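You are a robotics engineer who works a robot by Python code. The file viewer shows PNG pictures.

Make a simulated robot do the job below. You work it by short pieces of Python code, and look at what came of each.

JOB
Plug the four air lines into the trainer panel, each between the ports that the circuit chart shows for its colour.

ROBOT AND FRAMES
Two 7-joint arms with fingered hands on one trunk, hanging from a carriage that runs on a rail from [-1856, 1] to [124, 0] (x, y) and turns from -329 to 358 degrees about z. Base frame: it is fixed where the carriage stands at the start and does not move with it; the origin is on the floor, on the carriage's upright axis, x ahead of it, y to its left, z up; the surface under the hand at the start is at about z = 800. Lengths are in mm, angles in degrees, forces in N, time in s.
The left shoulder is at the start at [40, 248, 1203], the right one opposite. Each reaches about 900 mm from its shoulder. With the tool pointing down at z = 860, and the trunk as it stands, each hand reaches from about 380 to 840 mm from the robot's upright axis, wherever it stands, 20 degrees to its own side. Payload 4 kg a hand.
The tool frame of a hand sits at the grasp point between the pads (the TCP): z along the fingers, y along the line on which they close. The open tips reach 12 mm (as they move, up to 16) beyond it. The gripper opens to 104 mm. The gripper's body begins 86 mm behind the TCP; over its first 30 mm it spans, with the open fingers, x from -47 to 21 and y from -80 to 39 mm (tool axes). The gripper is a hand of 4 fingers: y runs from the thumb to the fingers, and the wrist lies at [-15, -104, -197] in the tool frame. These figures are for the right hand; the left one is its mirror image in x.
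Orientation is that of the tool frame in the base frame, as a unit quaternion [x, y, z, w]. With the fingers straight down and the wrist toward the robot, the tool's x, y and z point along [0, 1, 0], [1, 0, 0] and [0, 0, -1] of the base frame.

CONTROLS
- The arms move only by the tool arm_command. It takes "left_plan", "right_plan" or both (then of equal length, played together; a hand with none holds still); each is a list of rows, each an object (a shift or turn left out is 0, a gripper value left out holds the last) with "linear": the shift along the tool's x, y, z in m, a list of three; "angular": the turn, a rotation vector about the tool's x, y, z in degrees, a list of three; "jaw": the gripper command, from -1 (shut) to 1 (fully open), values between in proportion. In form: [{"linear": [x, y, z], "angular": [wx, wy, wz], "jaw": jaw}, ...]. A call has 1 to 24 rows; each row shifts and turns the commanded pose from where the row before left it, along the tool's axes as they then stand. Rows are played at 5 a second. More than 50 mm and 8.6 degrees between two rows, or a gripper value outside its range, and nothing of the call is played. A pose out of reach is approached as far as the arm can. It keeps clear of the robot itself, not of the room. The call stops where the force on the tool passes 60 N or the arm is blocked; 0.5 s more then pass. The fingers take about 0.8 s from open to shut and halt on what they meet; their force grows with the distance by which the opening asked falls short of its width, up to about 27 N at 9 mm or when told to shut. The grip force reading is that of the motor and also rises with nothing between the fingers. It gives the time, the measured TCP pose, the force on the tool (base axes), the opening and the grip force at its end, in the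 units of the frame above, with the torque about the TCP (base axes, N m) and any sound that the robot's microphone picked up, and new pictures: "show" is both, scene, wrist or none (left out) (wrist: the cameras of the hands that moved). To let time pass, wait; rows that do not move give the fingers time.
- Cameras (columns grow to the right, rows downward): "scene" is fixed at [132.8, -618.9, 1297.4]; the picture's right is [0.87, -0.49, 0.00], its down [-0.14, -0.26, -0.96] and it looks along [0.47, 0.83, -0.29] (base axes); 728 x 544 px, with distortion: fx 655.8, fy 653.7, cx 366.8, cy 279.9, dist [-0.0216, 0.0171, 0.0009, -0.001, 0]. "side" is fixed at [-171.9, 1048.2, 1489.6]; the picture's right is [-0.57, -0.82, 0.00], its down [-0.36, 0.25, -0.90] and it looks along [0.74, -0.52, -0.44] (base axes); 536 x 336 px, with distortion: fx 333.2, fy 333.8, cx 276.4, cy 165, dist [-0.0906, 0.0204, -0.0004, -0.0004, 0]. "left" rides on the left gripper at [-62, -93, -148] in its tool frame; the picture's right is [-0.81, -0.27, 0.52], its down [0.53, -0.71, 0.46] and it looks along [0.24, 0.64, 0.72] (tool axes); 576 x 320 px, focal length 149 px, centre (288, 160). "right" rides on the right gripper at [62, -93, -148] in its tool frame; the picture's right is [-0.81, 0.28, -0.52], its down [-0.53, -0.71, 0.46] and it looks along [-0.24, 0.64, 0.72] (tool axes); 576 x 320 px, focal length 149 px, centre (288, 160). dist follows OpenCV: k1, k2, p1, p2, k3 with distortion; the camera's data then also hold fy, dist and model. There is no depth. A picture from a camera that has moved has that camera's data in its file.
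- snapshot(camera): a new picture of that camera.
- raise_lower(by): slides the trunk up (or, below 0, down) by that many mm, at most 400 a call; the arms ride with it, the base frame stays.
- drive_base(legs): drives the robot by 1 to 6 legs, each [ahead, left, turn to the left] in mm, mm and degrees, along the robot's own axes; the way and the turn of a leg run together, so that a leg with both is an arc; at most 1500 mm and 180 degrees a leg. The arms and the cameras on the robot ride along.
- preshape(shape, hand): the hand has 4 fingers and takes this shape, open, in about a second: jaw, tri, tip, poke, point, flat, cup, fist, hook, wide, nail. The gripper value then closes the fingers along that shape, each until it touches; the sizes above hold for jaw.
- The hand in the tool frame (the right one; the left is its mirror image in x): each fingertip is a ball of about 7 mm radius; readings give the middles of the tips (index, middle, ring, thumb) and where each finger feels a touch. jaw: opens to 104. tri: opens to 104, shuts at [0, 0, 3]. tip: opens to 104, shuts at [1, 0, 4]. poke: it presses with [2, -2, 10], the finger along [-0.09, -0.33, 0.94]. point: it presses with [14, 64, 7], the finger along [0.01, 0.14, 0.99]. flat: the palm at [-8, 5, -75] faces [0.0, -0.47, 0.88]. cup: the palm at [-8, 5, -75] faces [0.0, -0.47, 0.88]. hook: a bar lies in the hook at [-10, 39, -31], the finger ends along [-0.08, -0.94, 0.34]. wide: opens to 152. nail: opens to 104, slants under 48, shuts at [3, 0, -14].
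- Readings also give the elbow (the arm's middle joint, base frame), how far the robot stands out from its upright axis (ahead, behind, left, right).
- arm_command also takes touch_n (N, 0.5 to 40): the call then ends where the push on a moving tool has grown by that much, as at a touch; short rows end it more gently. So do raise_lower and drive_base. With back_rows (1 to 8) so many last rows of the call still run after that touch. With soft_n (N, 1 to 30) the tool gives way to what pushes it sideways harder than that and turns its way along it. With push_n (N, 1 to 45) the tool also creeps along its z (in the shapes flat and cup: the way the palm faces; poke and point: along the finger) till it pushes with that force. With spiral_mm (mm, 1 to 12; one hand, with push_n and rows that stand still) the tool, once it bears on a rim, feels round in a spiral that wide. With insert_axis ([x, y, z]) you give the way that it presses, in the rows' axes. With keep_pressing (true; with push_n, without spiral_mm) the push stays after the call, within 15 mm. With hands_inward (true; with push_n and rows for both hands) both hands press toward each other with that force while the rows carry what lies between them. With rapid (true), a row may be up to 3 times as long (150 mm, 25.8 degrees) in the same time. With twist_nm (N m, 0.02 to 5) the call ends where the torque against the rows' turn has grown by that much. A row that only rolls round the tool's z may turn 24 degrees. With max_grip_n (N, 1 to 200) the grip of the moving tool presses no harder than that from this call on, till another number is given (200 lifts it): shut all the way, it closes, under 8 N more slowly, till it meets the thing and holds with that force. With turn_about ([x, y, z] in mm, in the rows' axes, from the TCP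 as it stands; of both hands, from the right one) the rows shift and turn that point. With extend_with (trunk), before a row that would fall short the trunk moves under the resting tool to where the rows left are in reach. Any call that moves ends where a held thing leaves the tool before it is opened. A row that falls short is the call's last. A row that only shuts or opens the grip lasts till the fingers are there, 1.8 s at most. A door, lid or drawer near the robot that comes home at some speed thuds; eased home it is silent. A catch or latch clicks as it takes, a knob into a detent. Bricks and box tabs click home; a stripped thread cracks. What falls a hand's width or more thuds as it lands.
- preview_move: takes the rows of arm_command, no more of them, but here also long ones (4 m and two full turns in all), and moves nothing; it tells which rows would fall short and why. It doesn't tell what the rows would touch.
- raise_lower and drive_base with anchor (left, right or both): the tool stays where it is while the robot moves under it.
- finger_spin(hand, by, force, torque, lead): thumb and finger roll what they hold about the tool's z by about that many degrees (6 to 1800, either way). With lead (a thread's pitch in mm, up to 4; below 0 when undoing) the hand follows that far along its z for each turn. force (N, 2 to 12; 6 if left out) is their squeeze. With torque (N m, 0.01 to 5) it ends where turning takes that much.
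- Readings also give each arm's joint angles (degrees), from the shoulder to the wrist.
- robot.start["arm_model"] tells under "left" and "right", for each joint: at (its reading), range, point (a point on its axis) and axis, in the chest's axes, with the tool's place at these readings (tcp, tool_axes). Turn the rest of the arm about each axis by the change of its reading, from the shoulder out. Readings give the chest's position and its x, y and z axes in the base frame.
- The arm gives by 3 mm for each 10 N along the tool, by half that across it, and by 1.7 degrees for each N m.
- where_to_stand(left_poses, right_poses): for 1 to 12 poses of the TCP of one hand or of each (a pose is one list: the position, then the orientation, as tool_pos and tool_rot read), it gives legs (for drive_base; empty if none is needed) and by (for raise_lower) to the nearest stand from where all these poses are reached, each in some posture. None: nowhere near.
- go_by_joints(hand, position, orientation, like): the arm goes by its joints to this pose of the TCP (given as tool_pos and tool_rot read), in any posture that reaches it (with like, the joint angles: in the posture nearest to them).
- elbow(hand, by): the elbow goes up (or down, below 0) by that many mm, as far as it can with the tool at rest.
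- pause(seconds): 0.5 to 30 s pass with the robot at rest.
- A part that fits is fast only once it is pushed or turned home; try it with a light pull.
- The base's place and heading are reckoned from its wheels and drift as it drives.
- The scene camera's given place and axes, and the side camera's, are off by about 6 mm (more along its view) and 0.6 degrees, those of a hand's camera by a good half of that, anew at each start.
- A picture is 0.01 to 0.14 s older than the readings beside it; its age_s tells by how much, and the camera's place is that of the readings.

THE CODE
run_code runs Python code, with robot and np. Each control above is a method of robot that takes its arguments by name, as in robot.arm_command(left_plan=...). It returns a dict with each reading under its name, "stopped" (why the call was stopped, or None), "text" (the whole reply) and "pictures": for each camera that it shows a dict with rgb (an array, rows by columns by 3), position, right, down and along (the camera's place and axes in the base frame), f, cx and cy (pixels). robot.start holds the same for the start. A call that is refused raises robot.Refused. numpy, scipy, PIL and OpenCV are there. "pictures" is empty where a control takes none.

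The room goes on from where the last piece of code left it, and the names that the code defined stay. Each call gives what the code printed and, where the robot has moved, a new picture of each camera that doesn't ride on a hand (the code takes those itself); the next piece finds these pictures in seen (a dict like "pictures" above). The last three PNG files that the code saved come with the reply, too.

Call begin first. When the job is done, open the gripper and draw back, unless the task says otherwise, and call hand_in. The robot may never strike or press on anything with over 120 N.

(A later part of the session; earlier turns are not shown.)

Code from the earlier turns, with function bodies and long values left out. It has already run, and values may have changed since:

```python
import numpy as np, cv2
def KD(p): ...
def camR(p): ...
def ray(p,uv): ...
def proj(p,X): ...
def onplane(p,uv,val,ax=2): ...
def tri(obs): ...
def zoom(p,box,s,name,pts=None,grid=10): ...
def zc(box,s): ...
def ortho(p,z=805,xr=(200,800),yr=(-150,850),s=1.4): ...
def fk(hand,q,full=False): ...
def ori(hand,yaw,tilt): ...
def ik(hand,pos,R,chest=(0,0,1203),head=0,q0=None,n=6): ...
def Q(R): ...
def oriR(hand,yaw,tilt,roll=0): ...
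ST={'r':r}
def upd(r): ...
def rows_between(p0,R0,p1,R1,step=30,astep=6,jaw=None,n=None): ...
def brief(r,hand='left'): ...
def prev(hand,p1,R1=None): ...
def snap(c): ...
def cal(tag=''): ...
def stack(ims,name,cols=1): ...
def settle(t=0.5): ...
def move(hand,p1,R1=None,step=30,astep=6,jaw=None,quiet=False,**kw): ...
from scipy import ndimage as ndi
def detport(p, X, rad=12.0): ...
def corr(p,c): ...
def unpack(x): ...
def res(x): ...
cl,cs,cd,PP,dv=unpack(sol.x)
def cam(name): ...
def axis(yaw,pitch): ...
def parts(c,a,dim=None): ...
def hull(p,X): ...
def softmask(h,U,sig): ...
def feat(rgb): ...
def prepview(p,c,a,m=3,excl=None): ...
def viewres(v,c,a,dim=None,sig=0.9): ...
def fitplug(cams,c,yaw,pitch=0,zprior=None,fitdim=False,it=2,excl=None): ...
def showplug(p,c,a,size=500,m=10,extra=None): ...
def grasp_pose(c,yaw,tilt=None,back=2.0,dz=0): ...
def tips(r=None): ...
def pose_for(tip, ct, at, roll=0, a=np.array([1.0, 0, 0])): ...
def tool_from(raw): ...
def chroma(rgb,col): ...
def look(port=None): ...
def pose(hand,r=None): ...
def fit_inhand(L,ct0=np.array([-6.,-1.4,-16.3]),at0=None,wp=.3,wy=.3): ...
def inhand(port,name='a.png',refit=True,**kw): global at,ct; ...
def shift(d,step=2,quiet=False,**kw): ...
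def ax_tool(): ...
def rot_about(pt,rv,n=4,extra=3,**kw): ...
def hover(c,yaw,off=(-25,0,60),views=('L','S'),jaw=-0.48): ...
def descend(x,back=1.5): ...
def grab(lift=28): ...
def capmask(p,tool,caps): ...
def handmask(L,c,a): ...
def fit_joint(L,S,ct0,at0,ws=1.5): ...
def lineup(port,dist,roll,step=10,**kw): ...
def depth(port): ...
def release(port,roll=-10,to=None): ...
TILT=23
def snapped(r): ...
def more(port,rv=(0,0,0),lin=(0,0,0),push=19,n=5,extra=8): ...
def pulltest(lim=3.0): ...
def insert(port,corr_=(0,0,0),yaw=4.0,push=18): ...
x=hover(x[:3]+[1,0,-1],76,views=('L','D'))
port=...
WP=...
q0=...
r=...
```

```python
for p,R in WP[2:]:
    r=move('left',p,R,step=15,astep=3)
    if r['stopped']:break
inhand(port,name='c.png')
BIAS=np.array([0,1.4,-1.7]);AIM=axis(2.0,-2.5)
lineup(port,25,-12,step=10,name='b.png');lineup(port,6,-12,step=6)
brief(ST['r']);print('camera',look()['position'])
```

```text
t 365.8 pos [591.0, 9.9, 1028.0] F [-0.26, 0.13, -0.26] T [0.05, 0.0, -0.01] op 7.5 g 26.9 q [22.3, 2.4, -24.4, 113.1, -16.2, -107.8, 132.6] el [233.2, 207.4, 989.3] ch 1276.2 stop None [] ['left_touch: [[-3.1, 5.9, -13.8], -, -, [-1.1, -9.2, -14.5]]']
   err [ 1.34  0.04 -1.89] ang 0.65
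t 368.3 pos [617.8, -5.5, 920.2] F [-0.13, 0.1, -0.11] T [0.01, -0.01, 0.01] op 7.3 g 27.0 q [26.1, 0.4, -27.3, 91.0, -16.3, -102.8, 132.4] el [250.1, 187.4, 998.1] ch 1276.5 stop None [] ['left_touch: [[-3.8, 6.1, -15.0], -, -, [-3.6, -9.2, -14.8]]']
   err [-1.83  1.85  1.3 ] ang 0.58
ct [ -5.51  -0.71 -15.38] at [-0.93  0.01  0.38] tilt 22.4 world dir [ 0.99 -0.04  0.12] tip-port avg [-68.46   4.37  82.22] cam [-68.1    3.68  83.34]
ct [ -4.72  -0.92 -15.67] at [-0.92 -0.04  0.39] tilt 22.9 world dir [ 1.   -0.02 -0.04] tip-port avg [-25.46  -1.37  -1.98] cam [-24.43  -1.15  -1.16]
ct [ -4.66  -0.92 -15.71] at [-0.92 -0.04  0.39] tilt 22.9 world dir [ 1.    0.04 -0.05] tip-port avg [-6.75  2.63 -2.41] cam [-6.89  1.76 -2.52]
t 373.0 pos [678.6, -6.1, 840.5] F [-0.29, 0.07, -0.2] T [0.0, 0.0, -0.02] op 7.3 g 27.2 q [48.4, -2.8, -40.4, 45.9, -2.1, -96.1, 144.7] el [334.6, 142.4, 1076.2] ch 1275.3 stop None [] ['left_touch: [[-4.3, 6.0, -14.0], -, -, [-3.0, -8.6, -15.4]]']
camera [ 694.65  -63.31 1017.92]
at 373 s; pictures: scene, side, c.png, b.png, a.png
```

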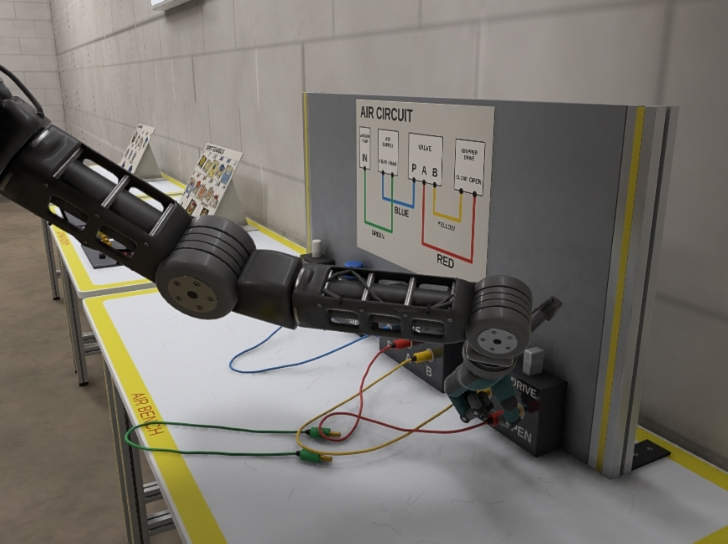

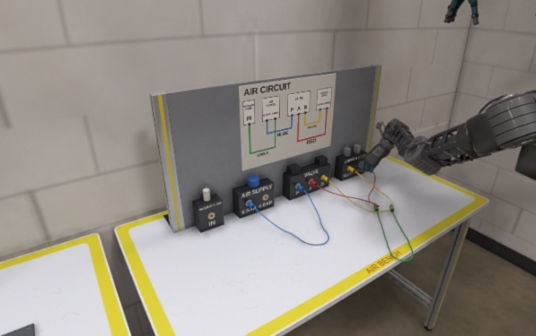

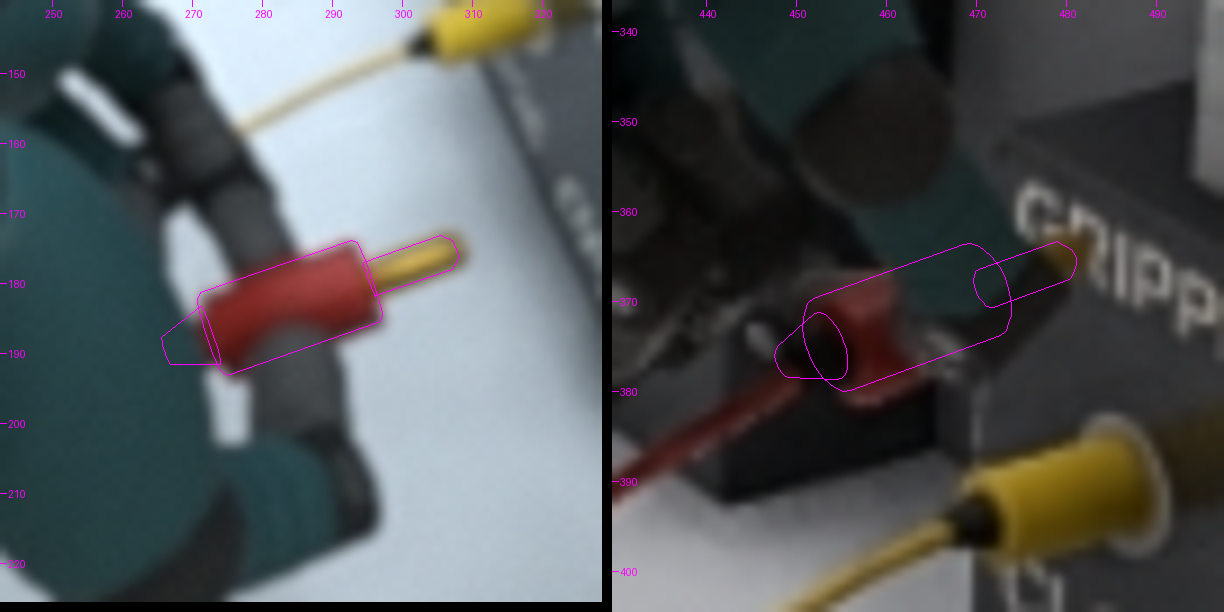

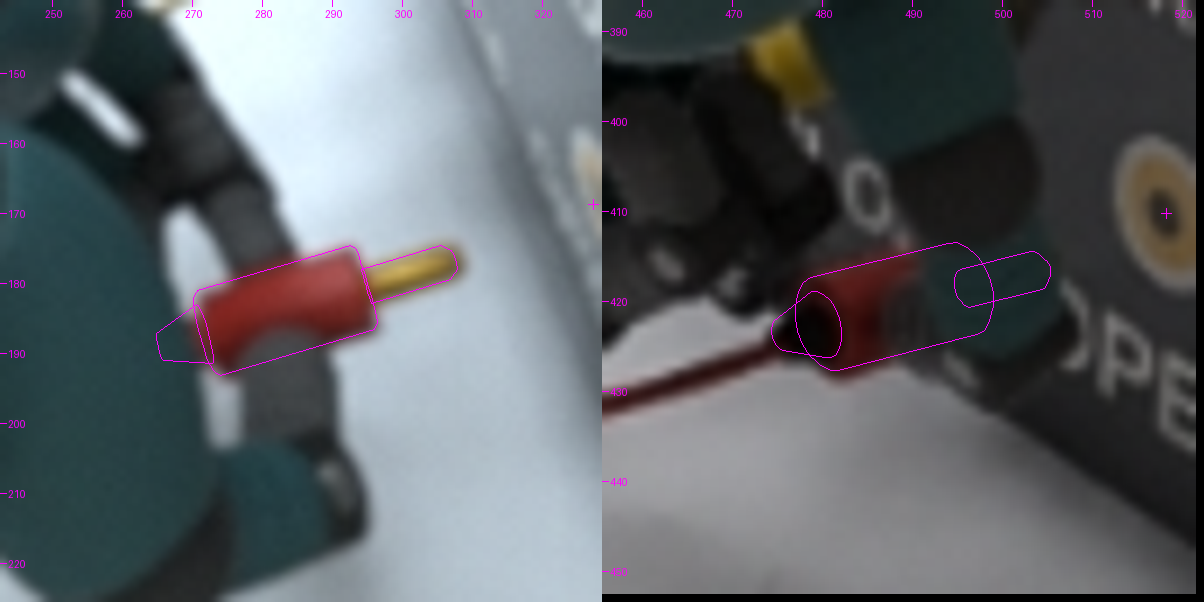

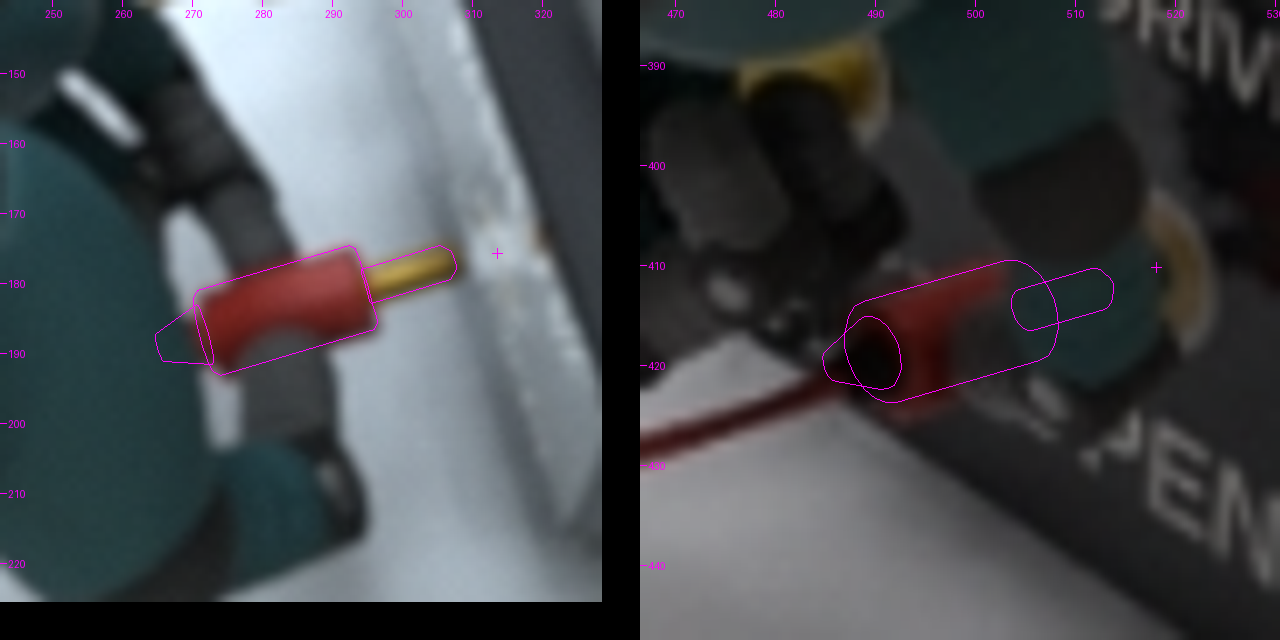

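```python
ok=insert(port,(0,-0.5,1.1),yaw=3.5,push=19);print(ok)
inhand(port,refit=False);
```

```text
t 377.2 pos [688.2, -7.4, 840.7] F [-0.85, -1.01, -0.93] T [0.01, -0.04, -0.03] op 7.4 g 27.1 q [53.6, -1.7, -49.6, 40.4, 8.0, -93.2, 147.7] el [349.3, 142.9, 1101.1] ch 1277.4 stop None [] ['left_touch: [[-4.0, 5.9, -14.5], -, -, [-3.6, -9.7, -13.9]]']
tip-port [ 4.16  1.64 -1.7 ]
t 380.9 pos [704.0, -6.9, 840.3] F [-15.21, 0.08, 0.89] T [-0.02, -0.23, 0.07] op 7.5 g 27.1 q [63.1, -10.8, -47.5, 15.6, 8.8, -84.5, 147.5] el [356.4, 93.1, 1151.5] ch 1276.2 stop None ['heard: snap'] ['left_touch: [[-2.9, 7.2, -14.1], -, -, [-0.5, -7.5, -15.7]]']
tip-port [19.17  4.34 -2.41]
camera [ 728.89  -62.36 1018.58]
True
ct [ -4.66  -0.92 -15.71] at [-0.92 -0.04  0.39] tilt 22.9 world dir [ 0.99  0.11 -0.07] tip-port avg [19.17  4.34 -2.41] cam [19.52  4.14 -1.7 ]
at 381 s; pictures: scene, side, a.png
```

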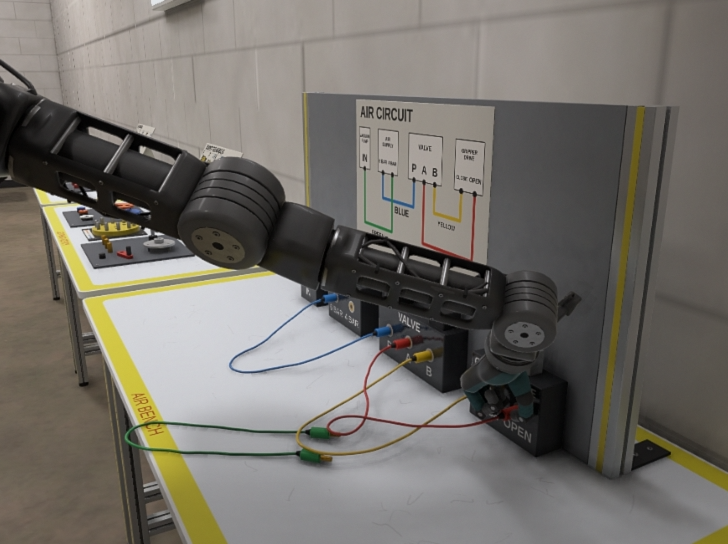

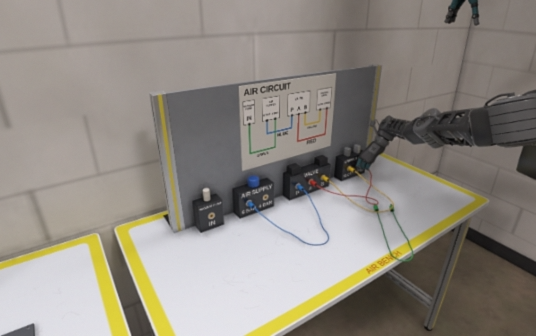

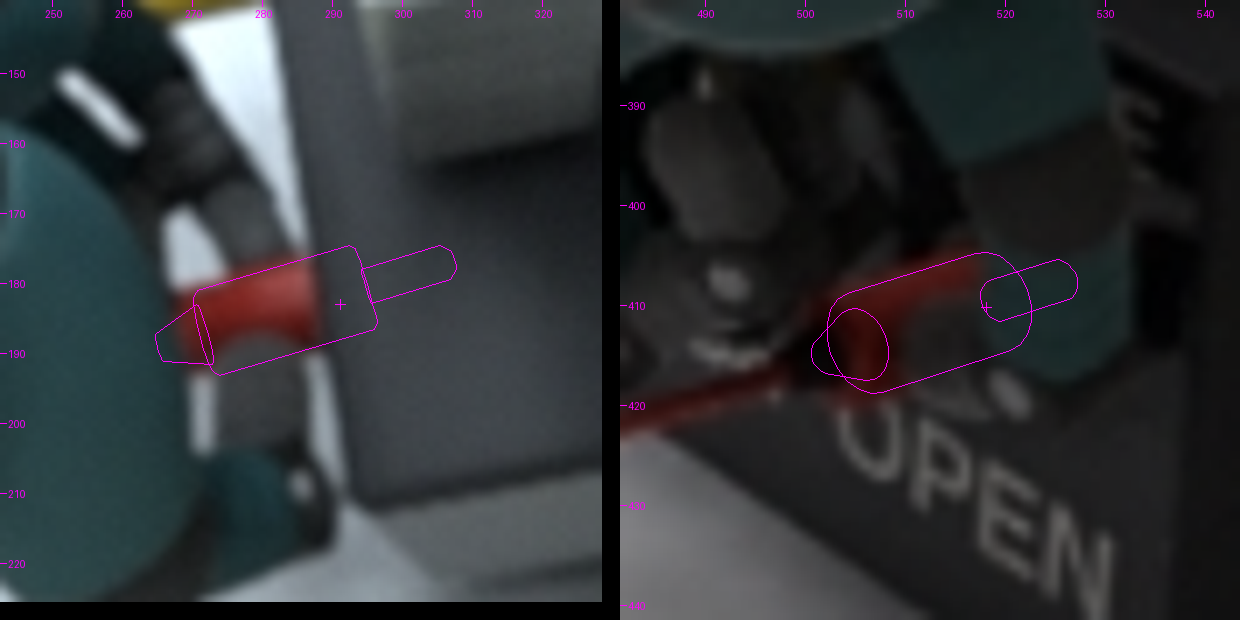

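```python
if pulltest():
    release(port,-12)
    move('left',(520,90,930),oriR('left',-25,TILT+5,-8),quiet=True)
    move('left',(410,190,875),ori('left',-38,TILT))
    L=look();S=cam('scene')
    ortho(L,z=808,xr=(330,600),yr=(20,300),s=3.8).save('b.png')
    zoom(S,(110,380,420,480),5,'c.png')
```

```text
0 [703.5, -6.7, 840.5] [-11.94, -1.75, -0.53] []
1 [700.8, -5.2, 842.4] [-4.69, -3.18, -3.4] []
2 [700.6, -5.3, 842.3] [-3.2, -0.92, -2.01] []
3 [701.3, -6.3, 842.1] [0.97, -2.61, -3.32] []
4 [701.3, -6.3, 842.2] [2.07, -2.68, -1.8] []
5 [701.1, -6.2, 842.4] [4.58, -2.0, -2.69] []
t 389.5 pos [700.7, -5.4, 841.6] F [0.67, -0.51, 0.06] T [0.0, 0.06, 0.0] op 29.1 g 0.0 q [62.1, -4.7, -63.8, 26.3, 24.5, -88.2, 151.9] el [365.6, 119.9, 1140.0] ch 1277.4 stop None [] []
seat [699.61  -4.   857.06  -0.92   1.75] [ 0.57  1.99 -0.56] 2.847743552137639
t 397.1 pos [411.4, 190.7, 873.6] F [-0.17, -0.15, 0.36] T [0.0, 0.01, -0.01] op 28.7 g 0.0 q [37.3, 68.0, -86.8, 137.9, 2.9, -93.8, 151.5] el [239.3, 498.5, 1161.6] ch 1277.1 stop None [] []
   err [ 2.15 -0.14 -1.36] ang 0.16
at 397 s; pictures: scene, side, a.png, b.png, c.png
```

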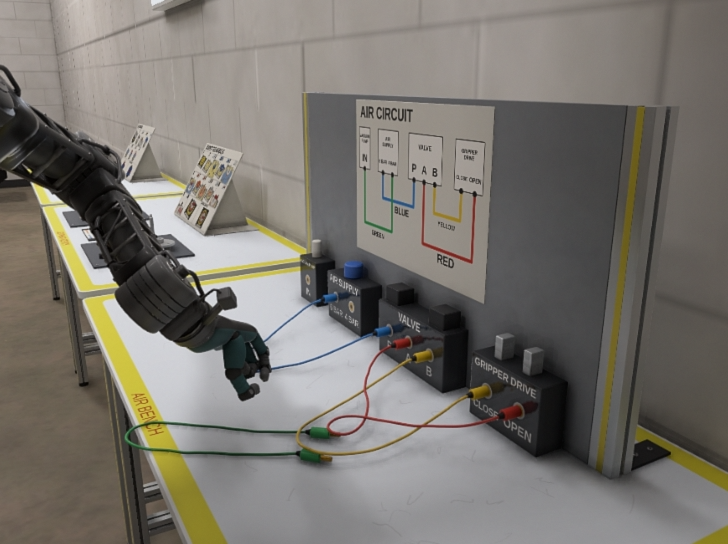

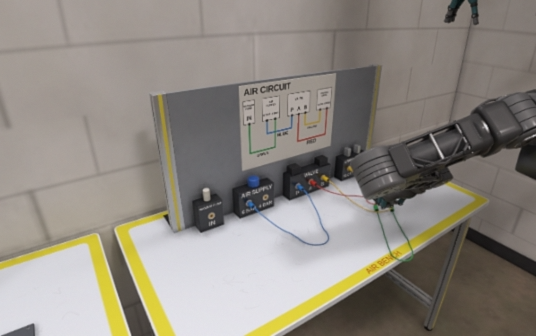

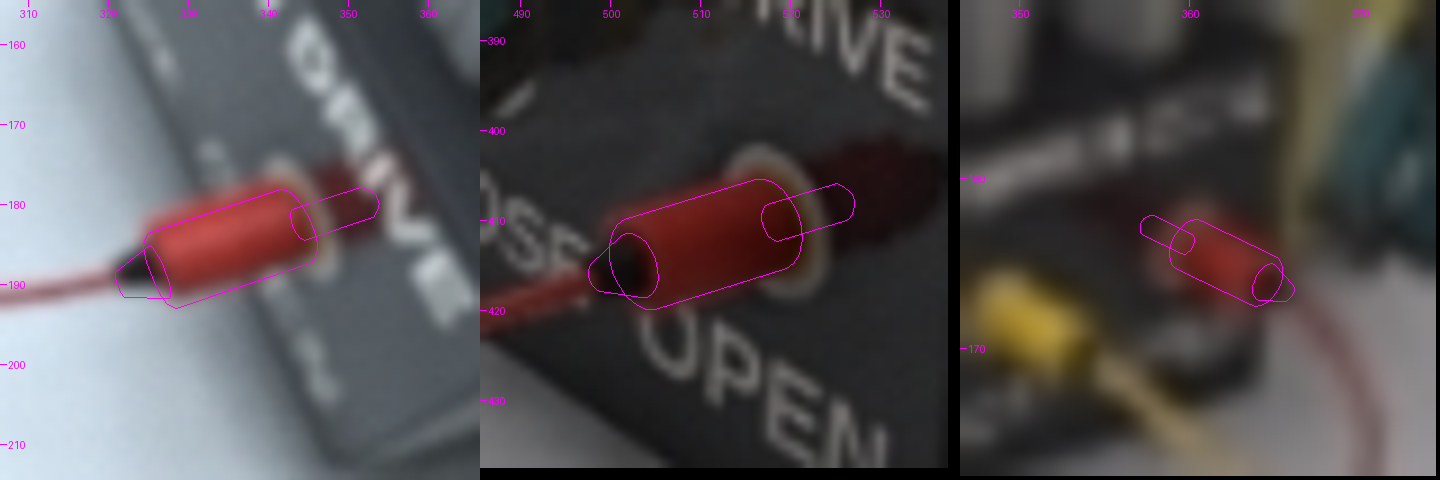

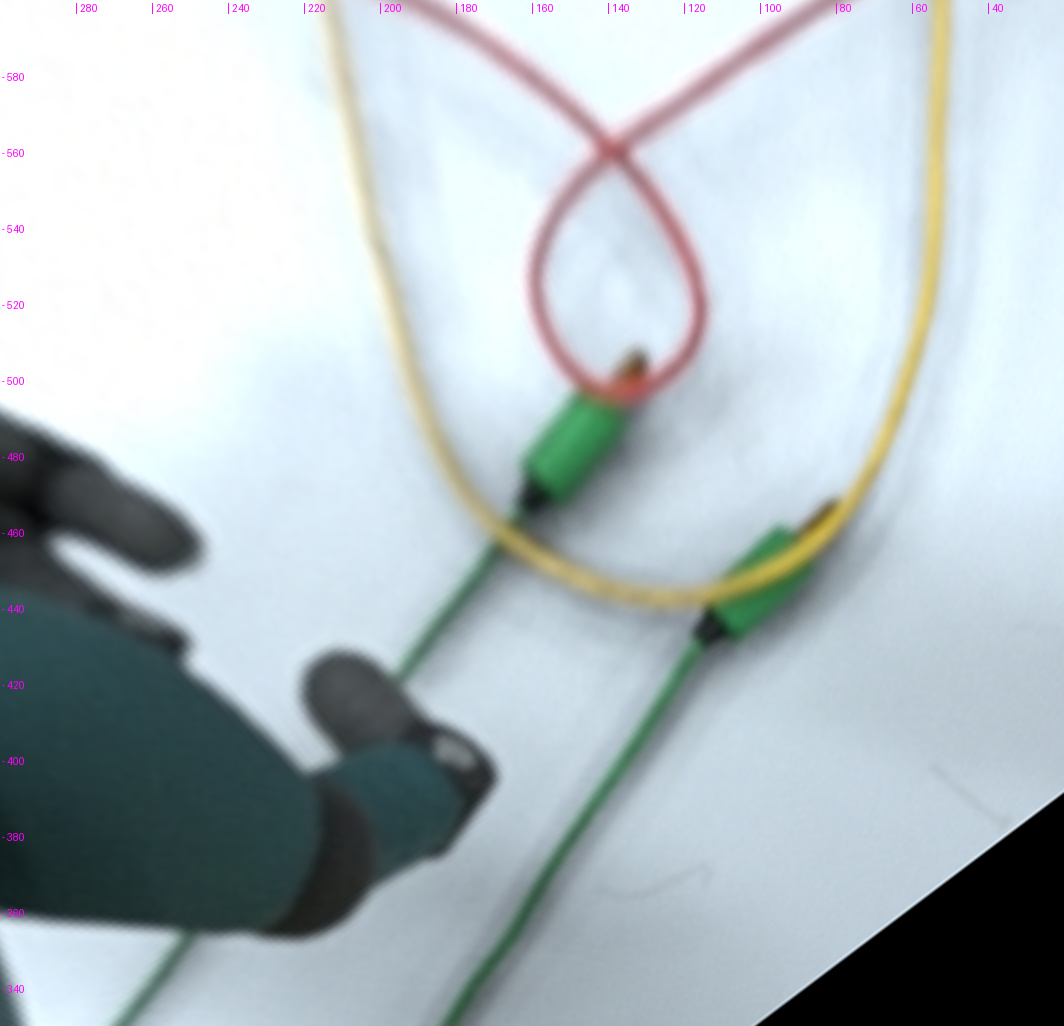

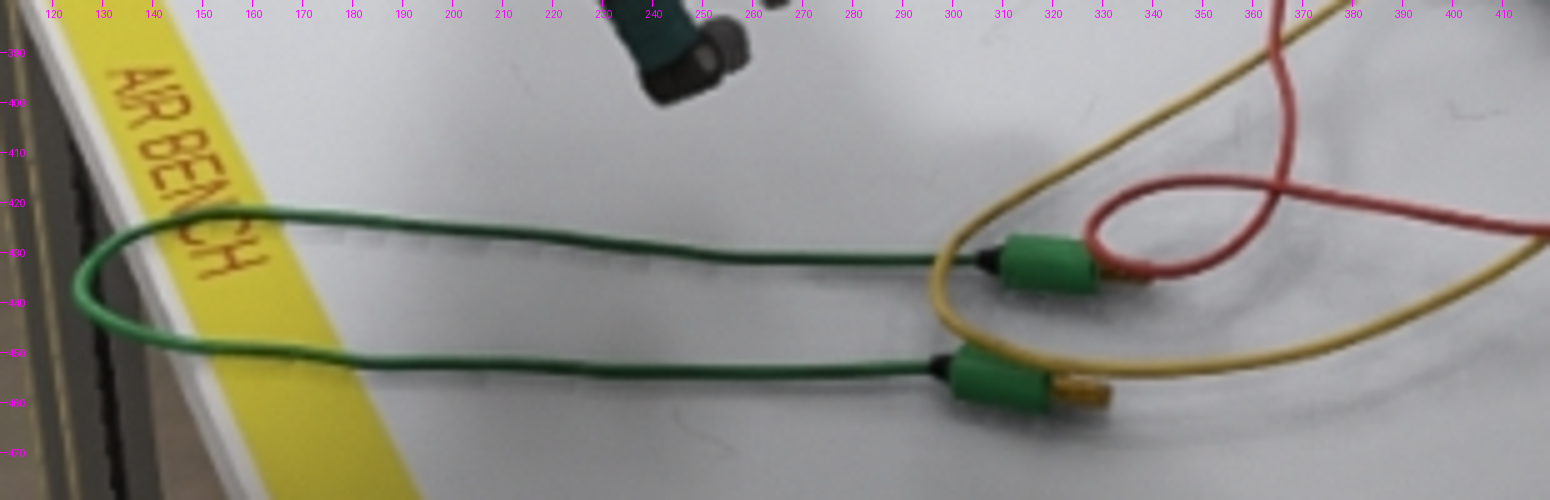

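```python
r=upd(robot.elbow(hand='left',by=-150));settle();brief(r)
move('left',(330,290,900),ori('left',-38,TILT+5))
L=look();S=cam('scene');D=cam('side')
def ridge(p,pts,col='g',w=4):
    # refine points onto the tube's centre line in picture p
    ch=chroma(p['rgb'],col);out=[]
    for i,u in enumerate(pts):
        d=pts[min(i+1,len(pts)-1)]-pts[max(i-1,0)];d/=np.linalg.norm(d);n=np.array([-d[1],d[0]]);t=np.linspace(-w,w,33)
        P=u+np.outer(t,n);v=ndi.map_coordinates(ch,[P[:,1],P[:,0]],order=1);v=np.clip(v-(v.max()+v.min())/2,0,None)
        out.append(u+n*(v@t)/max(v.sum(),1e-6))
    return np.array(out)
def tube3d(S,L,spts):
    spts=ridge(S,np.array(spts,float));ch=ndi.gaussian_filter(chroma(L['rgb'],'g'),.6);res=[]
    for u in spts:
        zs=np.arange(798,816,.25);X=np.array([onplane(S,u,z) for z in zs]);uv=proj(L,X)
        v=ndi.map_coordinates(ch,[uv[:,1],uv[:,0]],order=3);res.append(np.r_[X[v.argmax()],v.max()])
    return np.array(res)
l1=[(u,np.interp(u,[160,215,255,303],[422,425.5,430.5,431])) for u in range(292,170,-12)]
l2=[(u,np.interp(u,[150,180,240,293],[449,452,454,452.5])) for u in range(292,170,-12)]
T1=tube3d(S,L,l1);T2=tube3d(S,L,l2);print(T1);print(T2)
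zoom(L,(200,120,480,320),5,'a.png',pts=proj(L,np.vstack([T1,T2])[:,:3]));
```

```text
t 399.8 pos [411.9, 190.7, 875.2] F [0.2, -0.1, -0.3] T [-0.02, 0.0, -0.01] op 28.7 g 0.0 q [-26.5, 31.4, -17.3, 137.8, -21.6, -85.4, 104.1] el [27.1, 414.2, 1010.6] ch 1277.4 stop None [] []
['left hand out of reach, approached as far as the arm can: row 2 (row 2: joint 4 at its end (1 is at the shoulder); short by 4.0 mm and 0.0 degrees)']
t 401.7 pos [381.6, 227.4, 881.3] F [0.24, 0.2, -0.14] T [-0.01, 0.0, -0.03] op 28.7 g 0.0 q [-40.1, 36.1, -8.9, 143.8, -20.7, -79.0, 108.2] el [-11.5, 446.4, 1055.1] ch 1277.4 stop None [] []
   err [ 51.59 -62.98 -18.14] ang 3.3
[[447.77 175.04 808.    25.38]
 [433.87 187.1  806.    19.6 ]
 [419.34 197.8  805.    18.53]
 [404.54 208.08 804.25  19.62]
 [390.52 220.79 804.    19.72]
 [376.8  235.01 803.     9.28]
 [359.41 236.21 809.75  12.23]
 [349.81 267.76 798.25  10.18]
 [333.66 274.72 800.5   10.83]
 [317.43 280.42 804.25  18.62]
 [302.33 291.71 804.5   17.27]]
[[424.27 119.44 809.5   38.62]
 [410.35 128.56 808.    37.86]
 [396.61 138.42 805.75  38.94]
 [382.74 148.09 804.75  34.74]
 [368.76 157.57 804.25  32.11]
 [354.3  165.5  804.75  34.99]
 [340.62 175.97 804.75  33.39]
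 [326.33 184.72 805.    30.96]
 [312.02 193.68 804.75  35.94]
 [293.78 183.65 815.75  50.8 ]
 [280.22 195.93 812.75  75.77]]
at 402 s; pictures: scene, side, a.png
```

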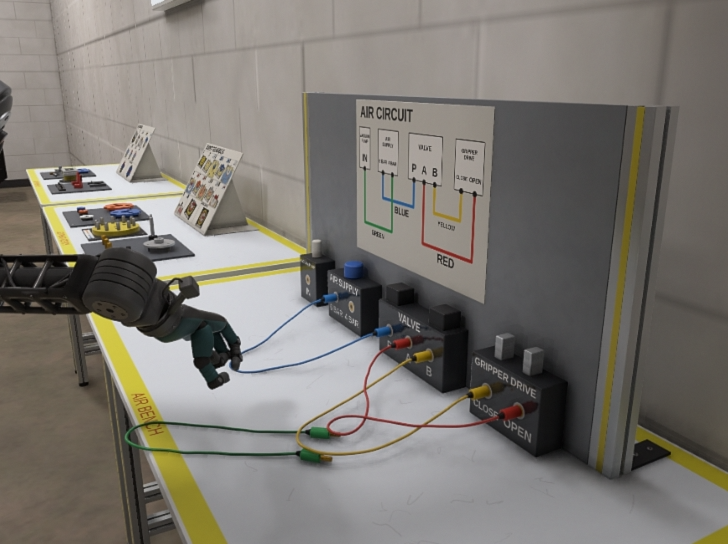

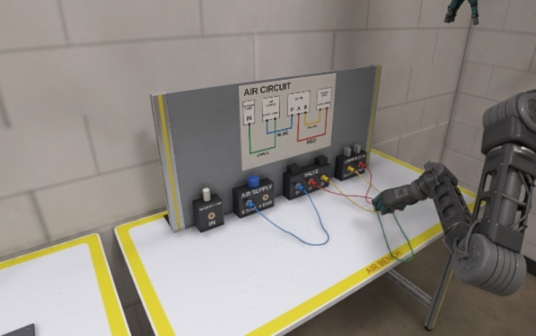

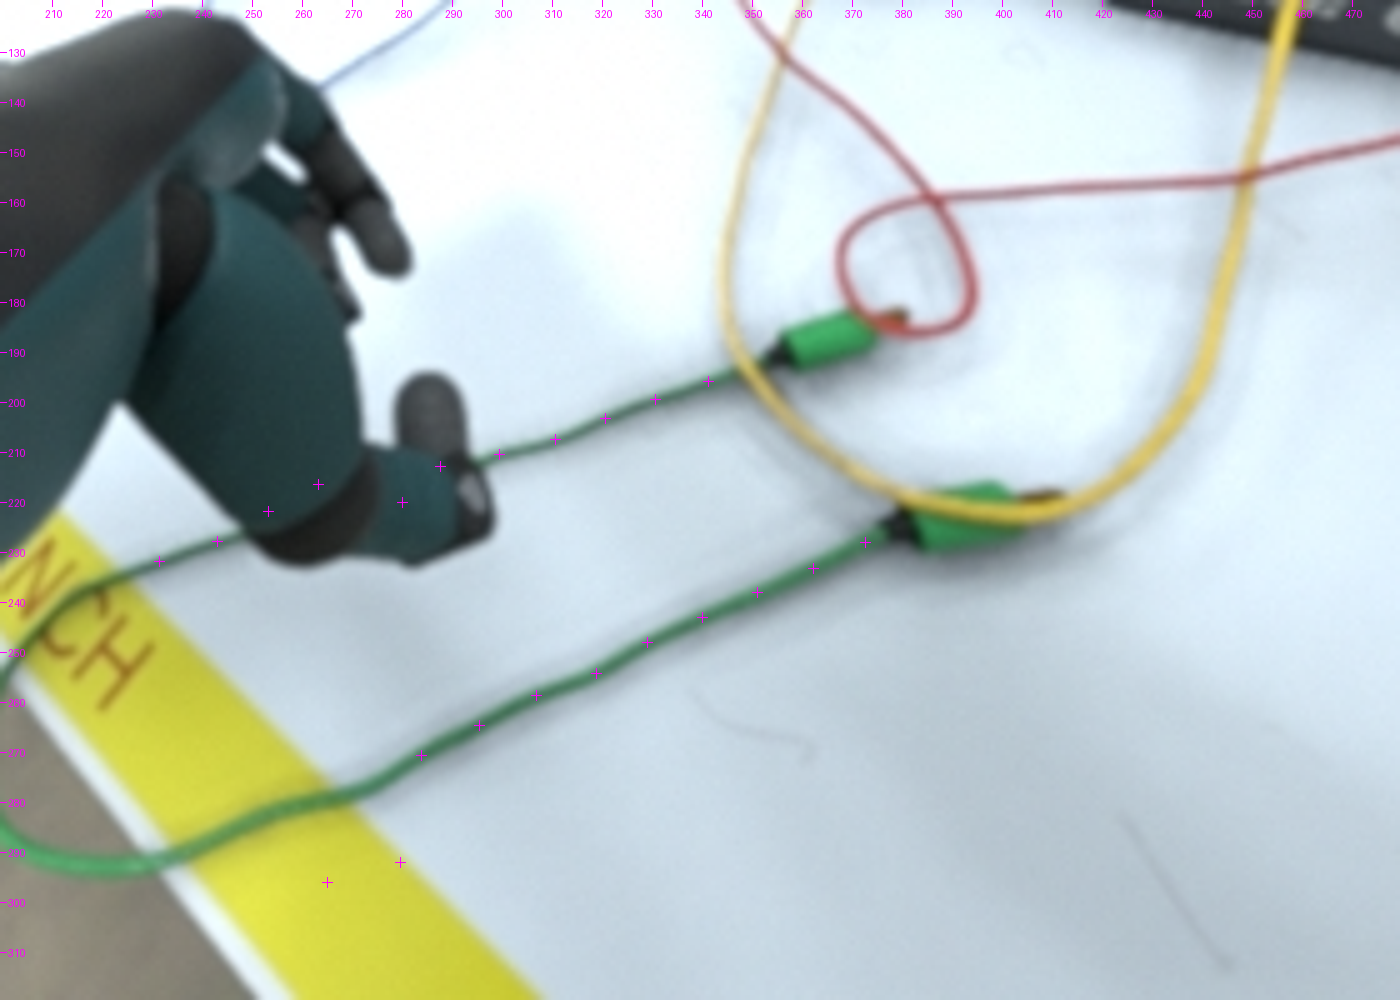

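```python
r=upd(robot.raise_lower(by=45));settle()
def descend_at(c,yaw,tilt):
    p,R=grasp_pose([c[0],c[1],809.9],yaw,tilt=tilt,back=0)
    move('left',p+[0,0,35],R,quiet=True,jaw=-0.58)
    move('left',p+[0,0,5],R,step=8,quiet=True)
    p1,R1=pose('left');e=p-p1;e[2]=0;print('xy err',e)
    if np.linalg.norm(e)>1.2: shift(e*.8,quiet=True)
    r=shift([0,0,-12],step=1.5,touch_n=2.0)
    r=settle();print('tips',tips()[[0,3]].ravel())
descend_at((445,177.5),-40,15)
L=look();S=cam('scene')
u=proj(S,[445,177,808])
stack([zoom(L,(240,140,350,230),7,None),zoom(S,(u[0]-45,u[1]-50,u[0]+65,u[1]+40),7,None)],'a.png',cols=2)
```

```text
xy err [0.28 0.37 0.  ]
t 409.0 pos [445.9, 177.7, 793.1] F [-0.8, -0.1, -0.3] T [-0.01, 0.01, -0.03] op 22.0 g 0.1 q [-15.4, 25.4, -24.3, 112.4, -23.0, -77.8, 103.0] el [67.7, 370.4, 1027.4] ch 1322.5 stop stopped in row 7 (left hand): the force on the tool changed by as much as was asked; the commanded pose now lies on the row's line, as far along as the tool got ["stopped in row 7 (left hand): the force on the tool changed by as much as was asked; the commanded pose now lies on the row's line, as far along as the tool got"] ['left_touch: [[2.9, 14.6, -7.3], -, -, -]']
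tips [455.7  192.34 806.86 433.37 163.82 808.95]
at 410 s; pictures: scene, side, a.png
```

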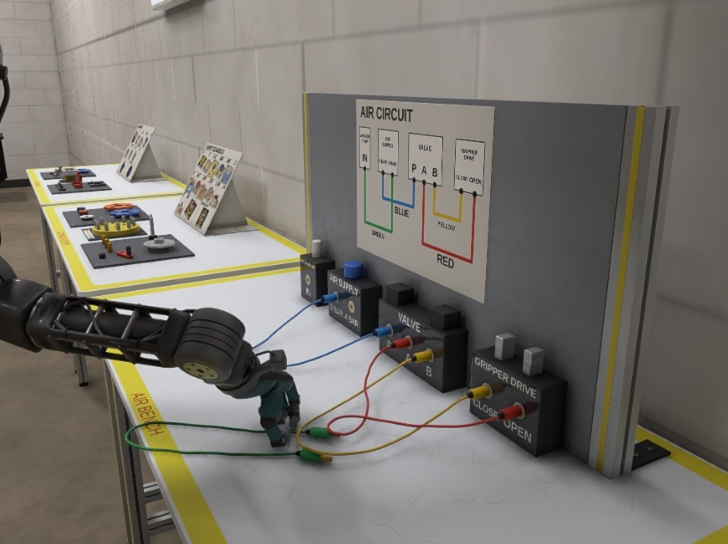

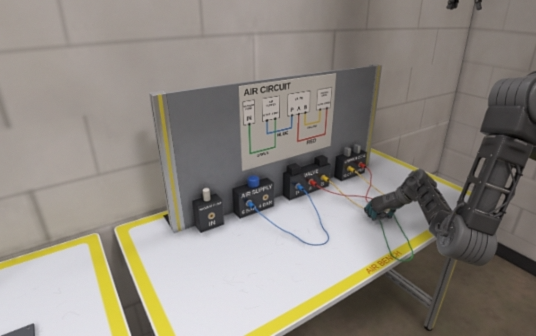

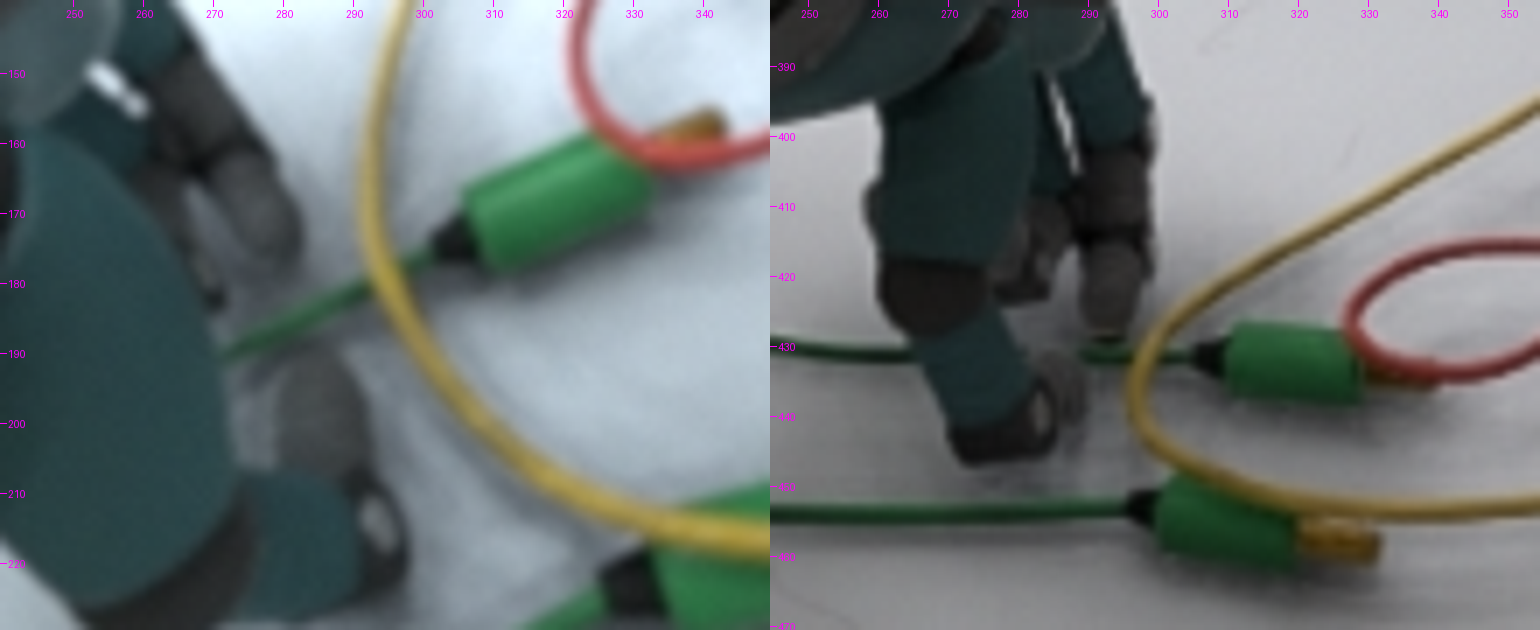

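```python
def view2(name='a.png'):
    L=look();S=cam('scene');u=proj(S,L['avg'][0])
    stack([zoom(L,(240,130,380,240),6,None),zoom(S,(u[0]-45,u[1]-70,u[0]+105,u[1]+40),6,None)],name,cols=2);return L,S
def pinch_tube():
    p0,R0=pose('left');dn=[float(v) for v in R0.T@[0,0,-1.]]
    r=upd(robot.arm_command(left_plan=[{'jaw':-1},{},{}],max_grip_n=5,push_n=2,insert_axis=dn));brief(r);print(r['left_fingertips'])
    return r
pinch_tube();view2('b.png')
r=shift([0,0,2],quiet=True)
r=shift(-axis(-40,0)*25,step=4);r=settle();brief(r)
view2();
```

```text
t 411.2 pos [445.1, 178.0, 791.3] F [-0.17, -0.42, 2.03] T [-0.03, 0.01, -0.02] op 1.6 g 3.9 q [-15.4, 25.4, -24.3, 112.3, -23.1, -77.7, 103.1] el [67.7, 370.4, 1027.4] ch 1322.5 stop None [] ['left_touch: [-, -, -, [1.0, -6.6, -7.7]]']
[[-4.5, 4.0, -13.9], [7.1, -3.5, -52.5], [25.8, -6.0, -59.9], [-3.5, -11.1, -15.5]]
t 414.1 pos [427.4, 194.0, 794.4] F [0.1, 0.1, 0.0] T [0.0, -0.03, 0.03] op 0.0 g 3.0 q [-20.0, 27.5, -22.6, 115.5, -23.1, -76.6, 104.0] el [48.8, 384.0, 1037.7] ch 1322.5 stop None [] []
t 414.7 pos [427.1, 194.0, 794.4] F [-0.14, -0.42, -0.42] T [0.0, -0.01, 0.0] op 0.0 g 2.9 q [-20.0, 27.5, -22.6, 115.5, -23.1, -76.6, 104.0] el [48.8, 384.0, 1037.7] ch 1322.5 stop None [] []
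at 415 s; pictures: scene, side, b.png, a.png
```

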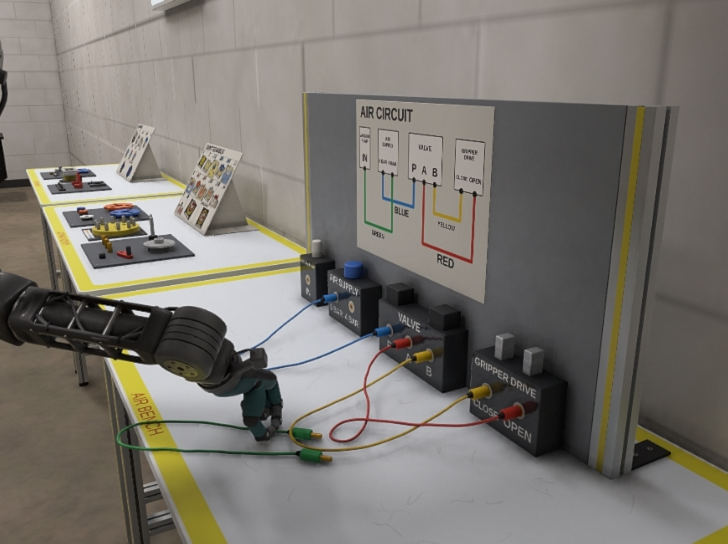

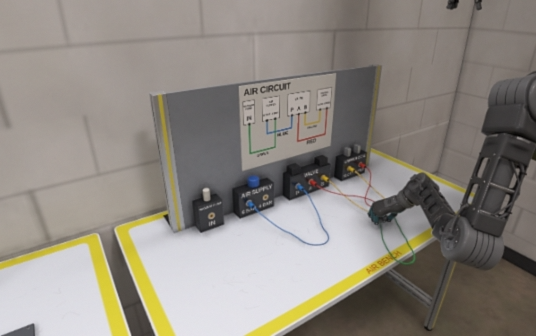

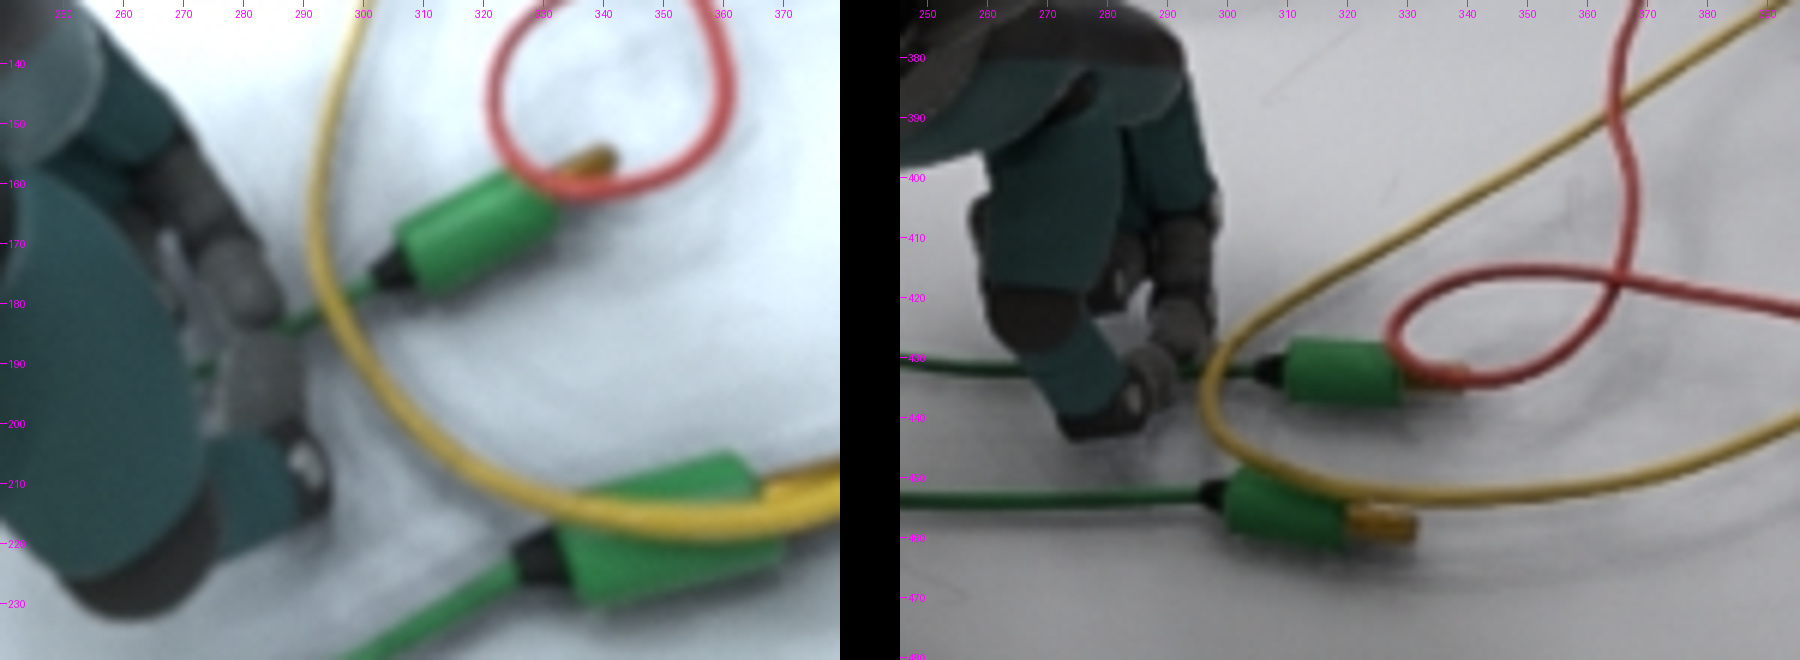

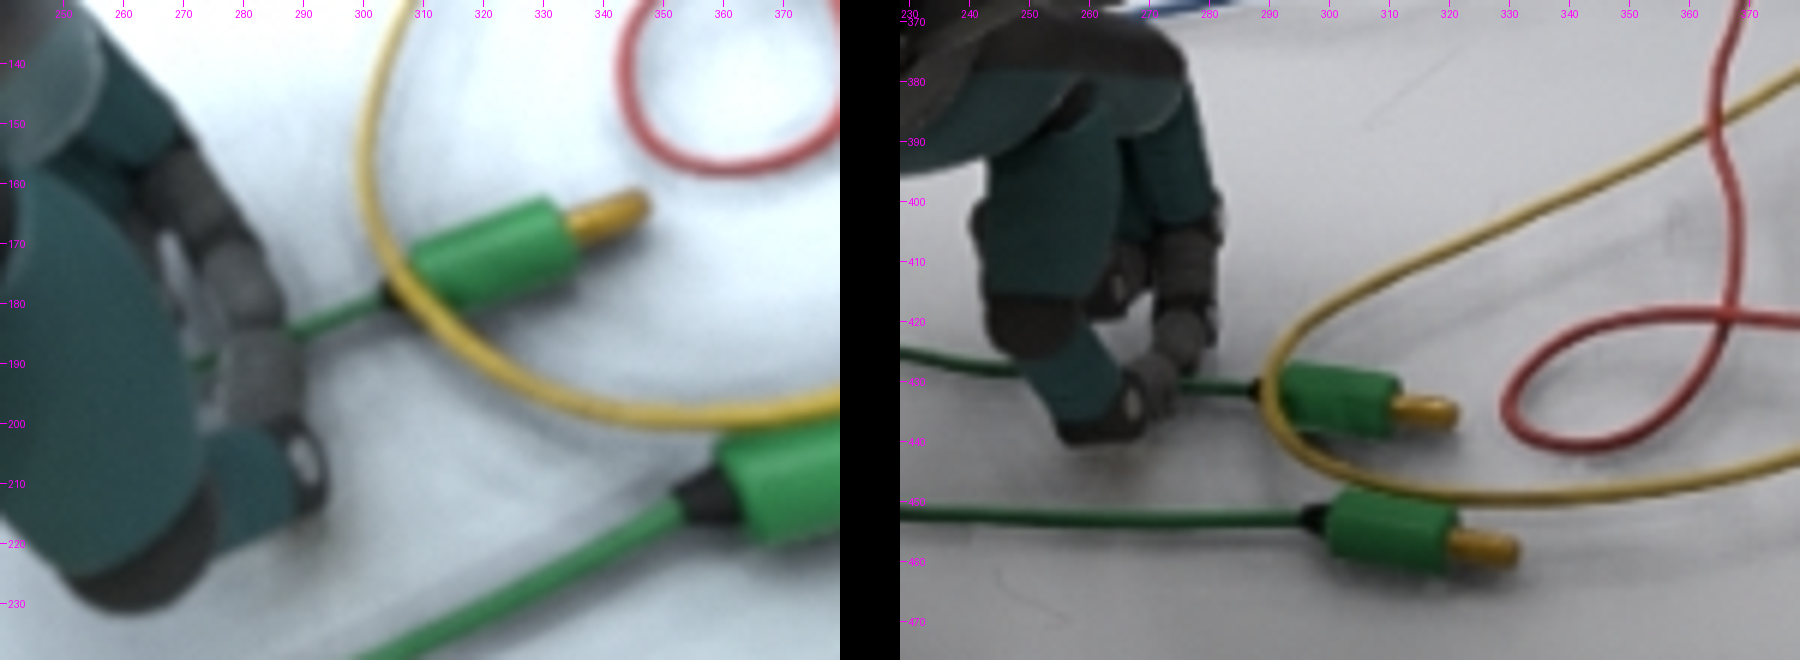

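```python
r=shift(-axis(-32,0)*35,step=4,touch_n=3);r=settle();brief(r)
view2();
```

```text
t 417.0 pos [398.3, 212.3, 793.7] F [0.7, -0.1, 0.1] T [0.01, -0.02, -0.02] op 0.0 g 3.2 q [-26.0, 30.6, -21.2, 119.2, -23.7, -75.1, 106.7] el [26.3, 407.5, 1055.5] ch 1322.6 stop None [] []
t 417.5 pos [397.9, 212.1, 793.5] F [0.46, -0.29, 0.09] T [-0.01, 0.0, 0.02] op 0.0 g 3.3 q [-26.1, 30.6, -21.3, 119.2, -23.7, -75.1, 106.7] el [26.3, 407.5, 1055.5] ch 1322.6 stop None [] []
at 418 s; pictures: scene, side, a.png
```

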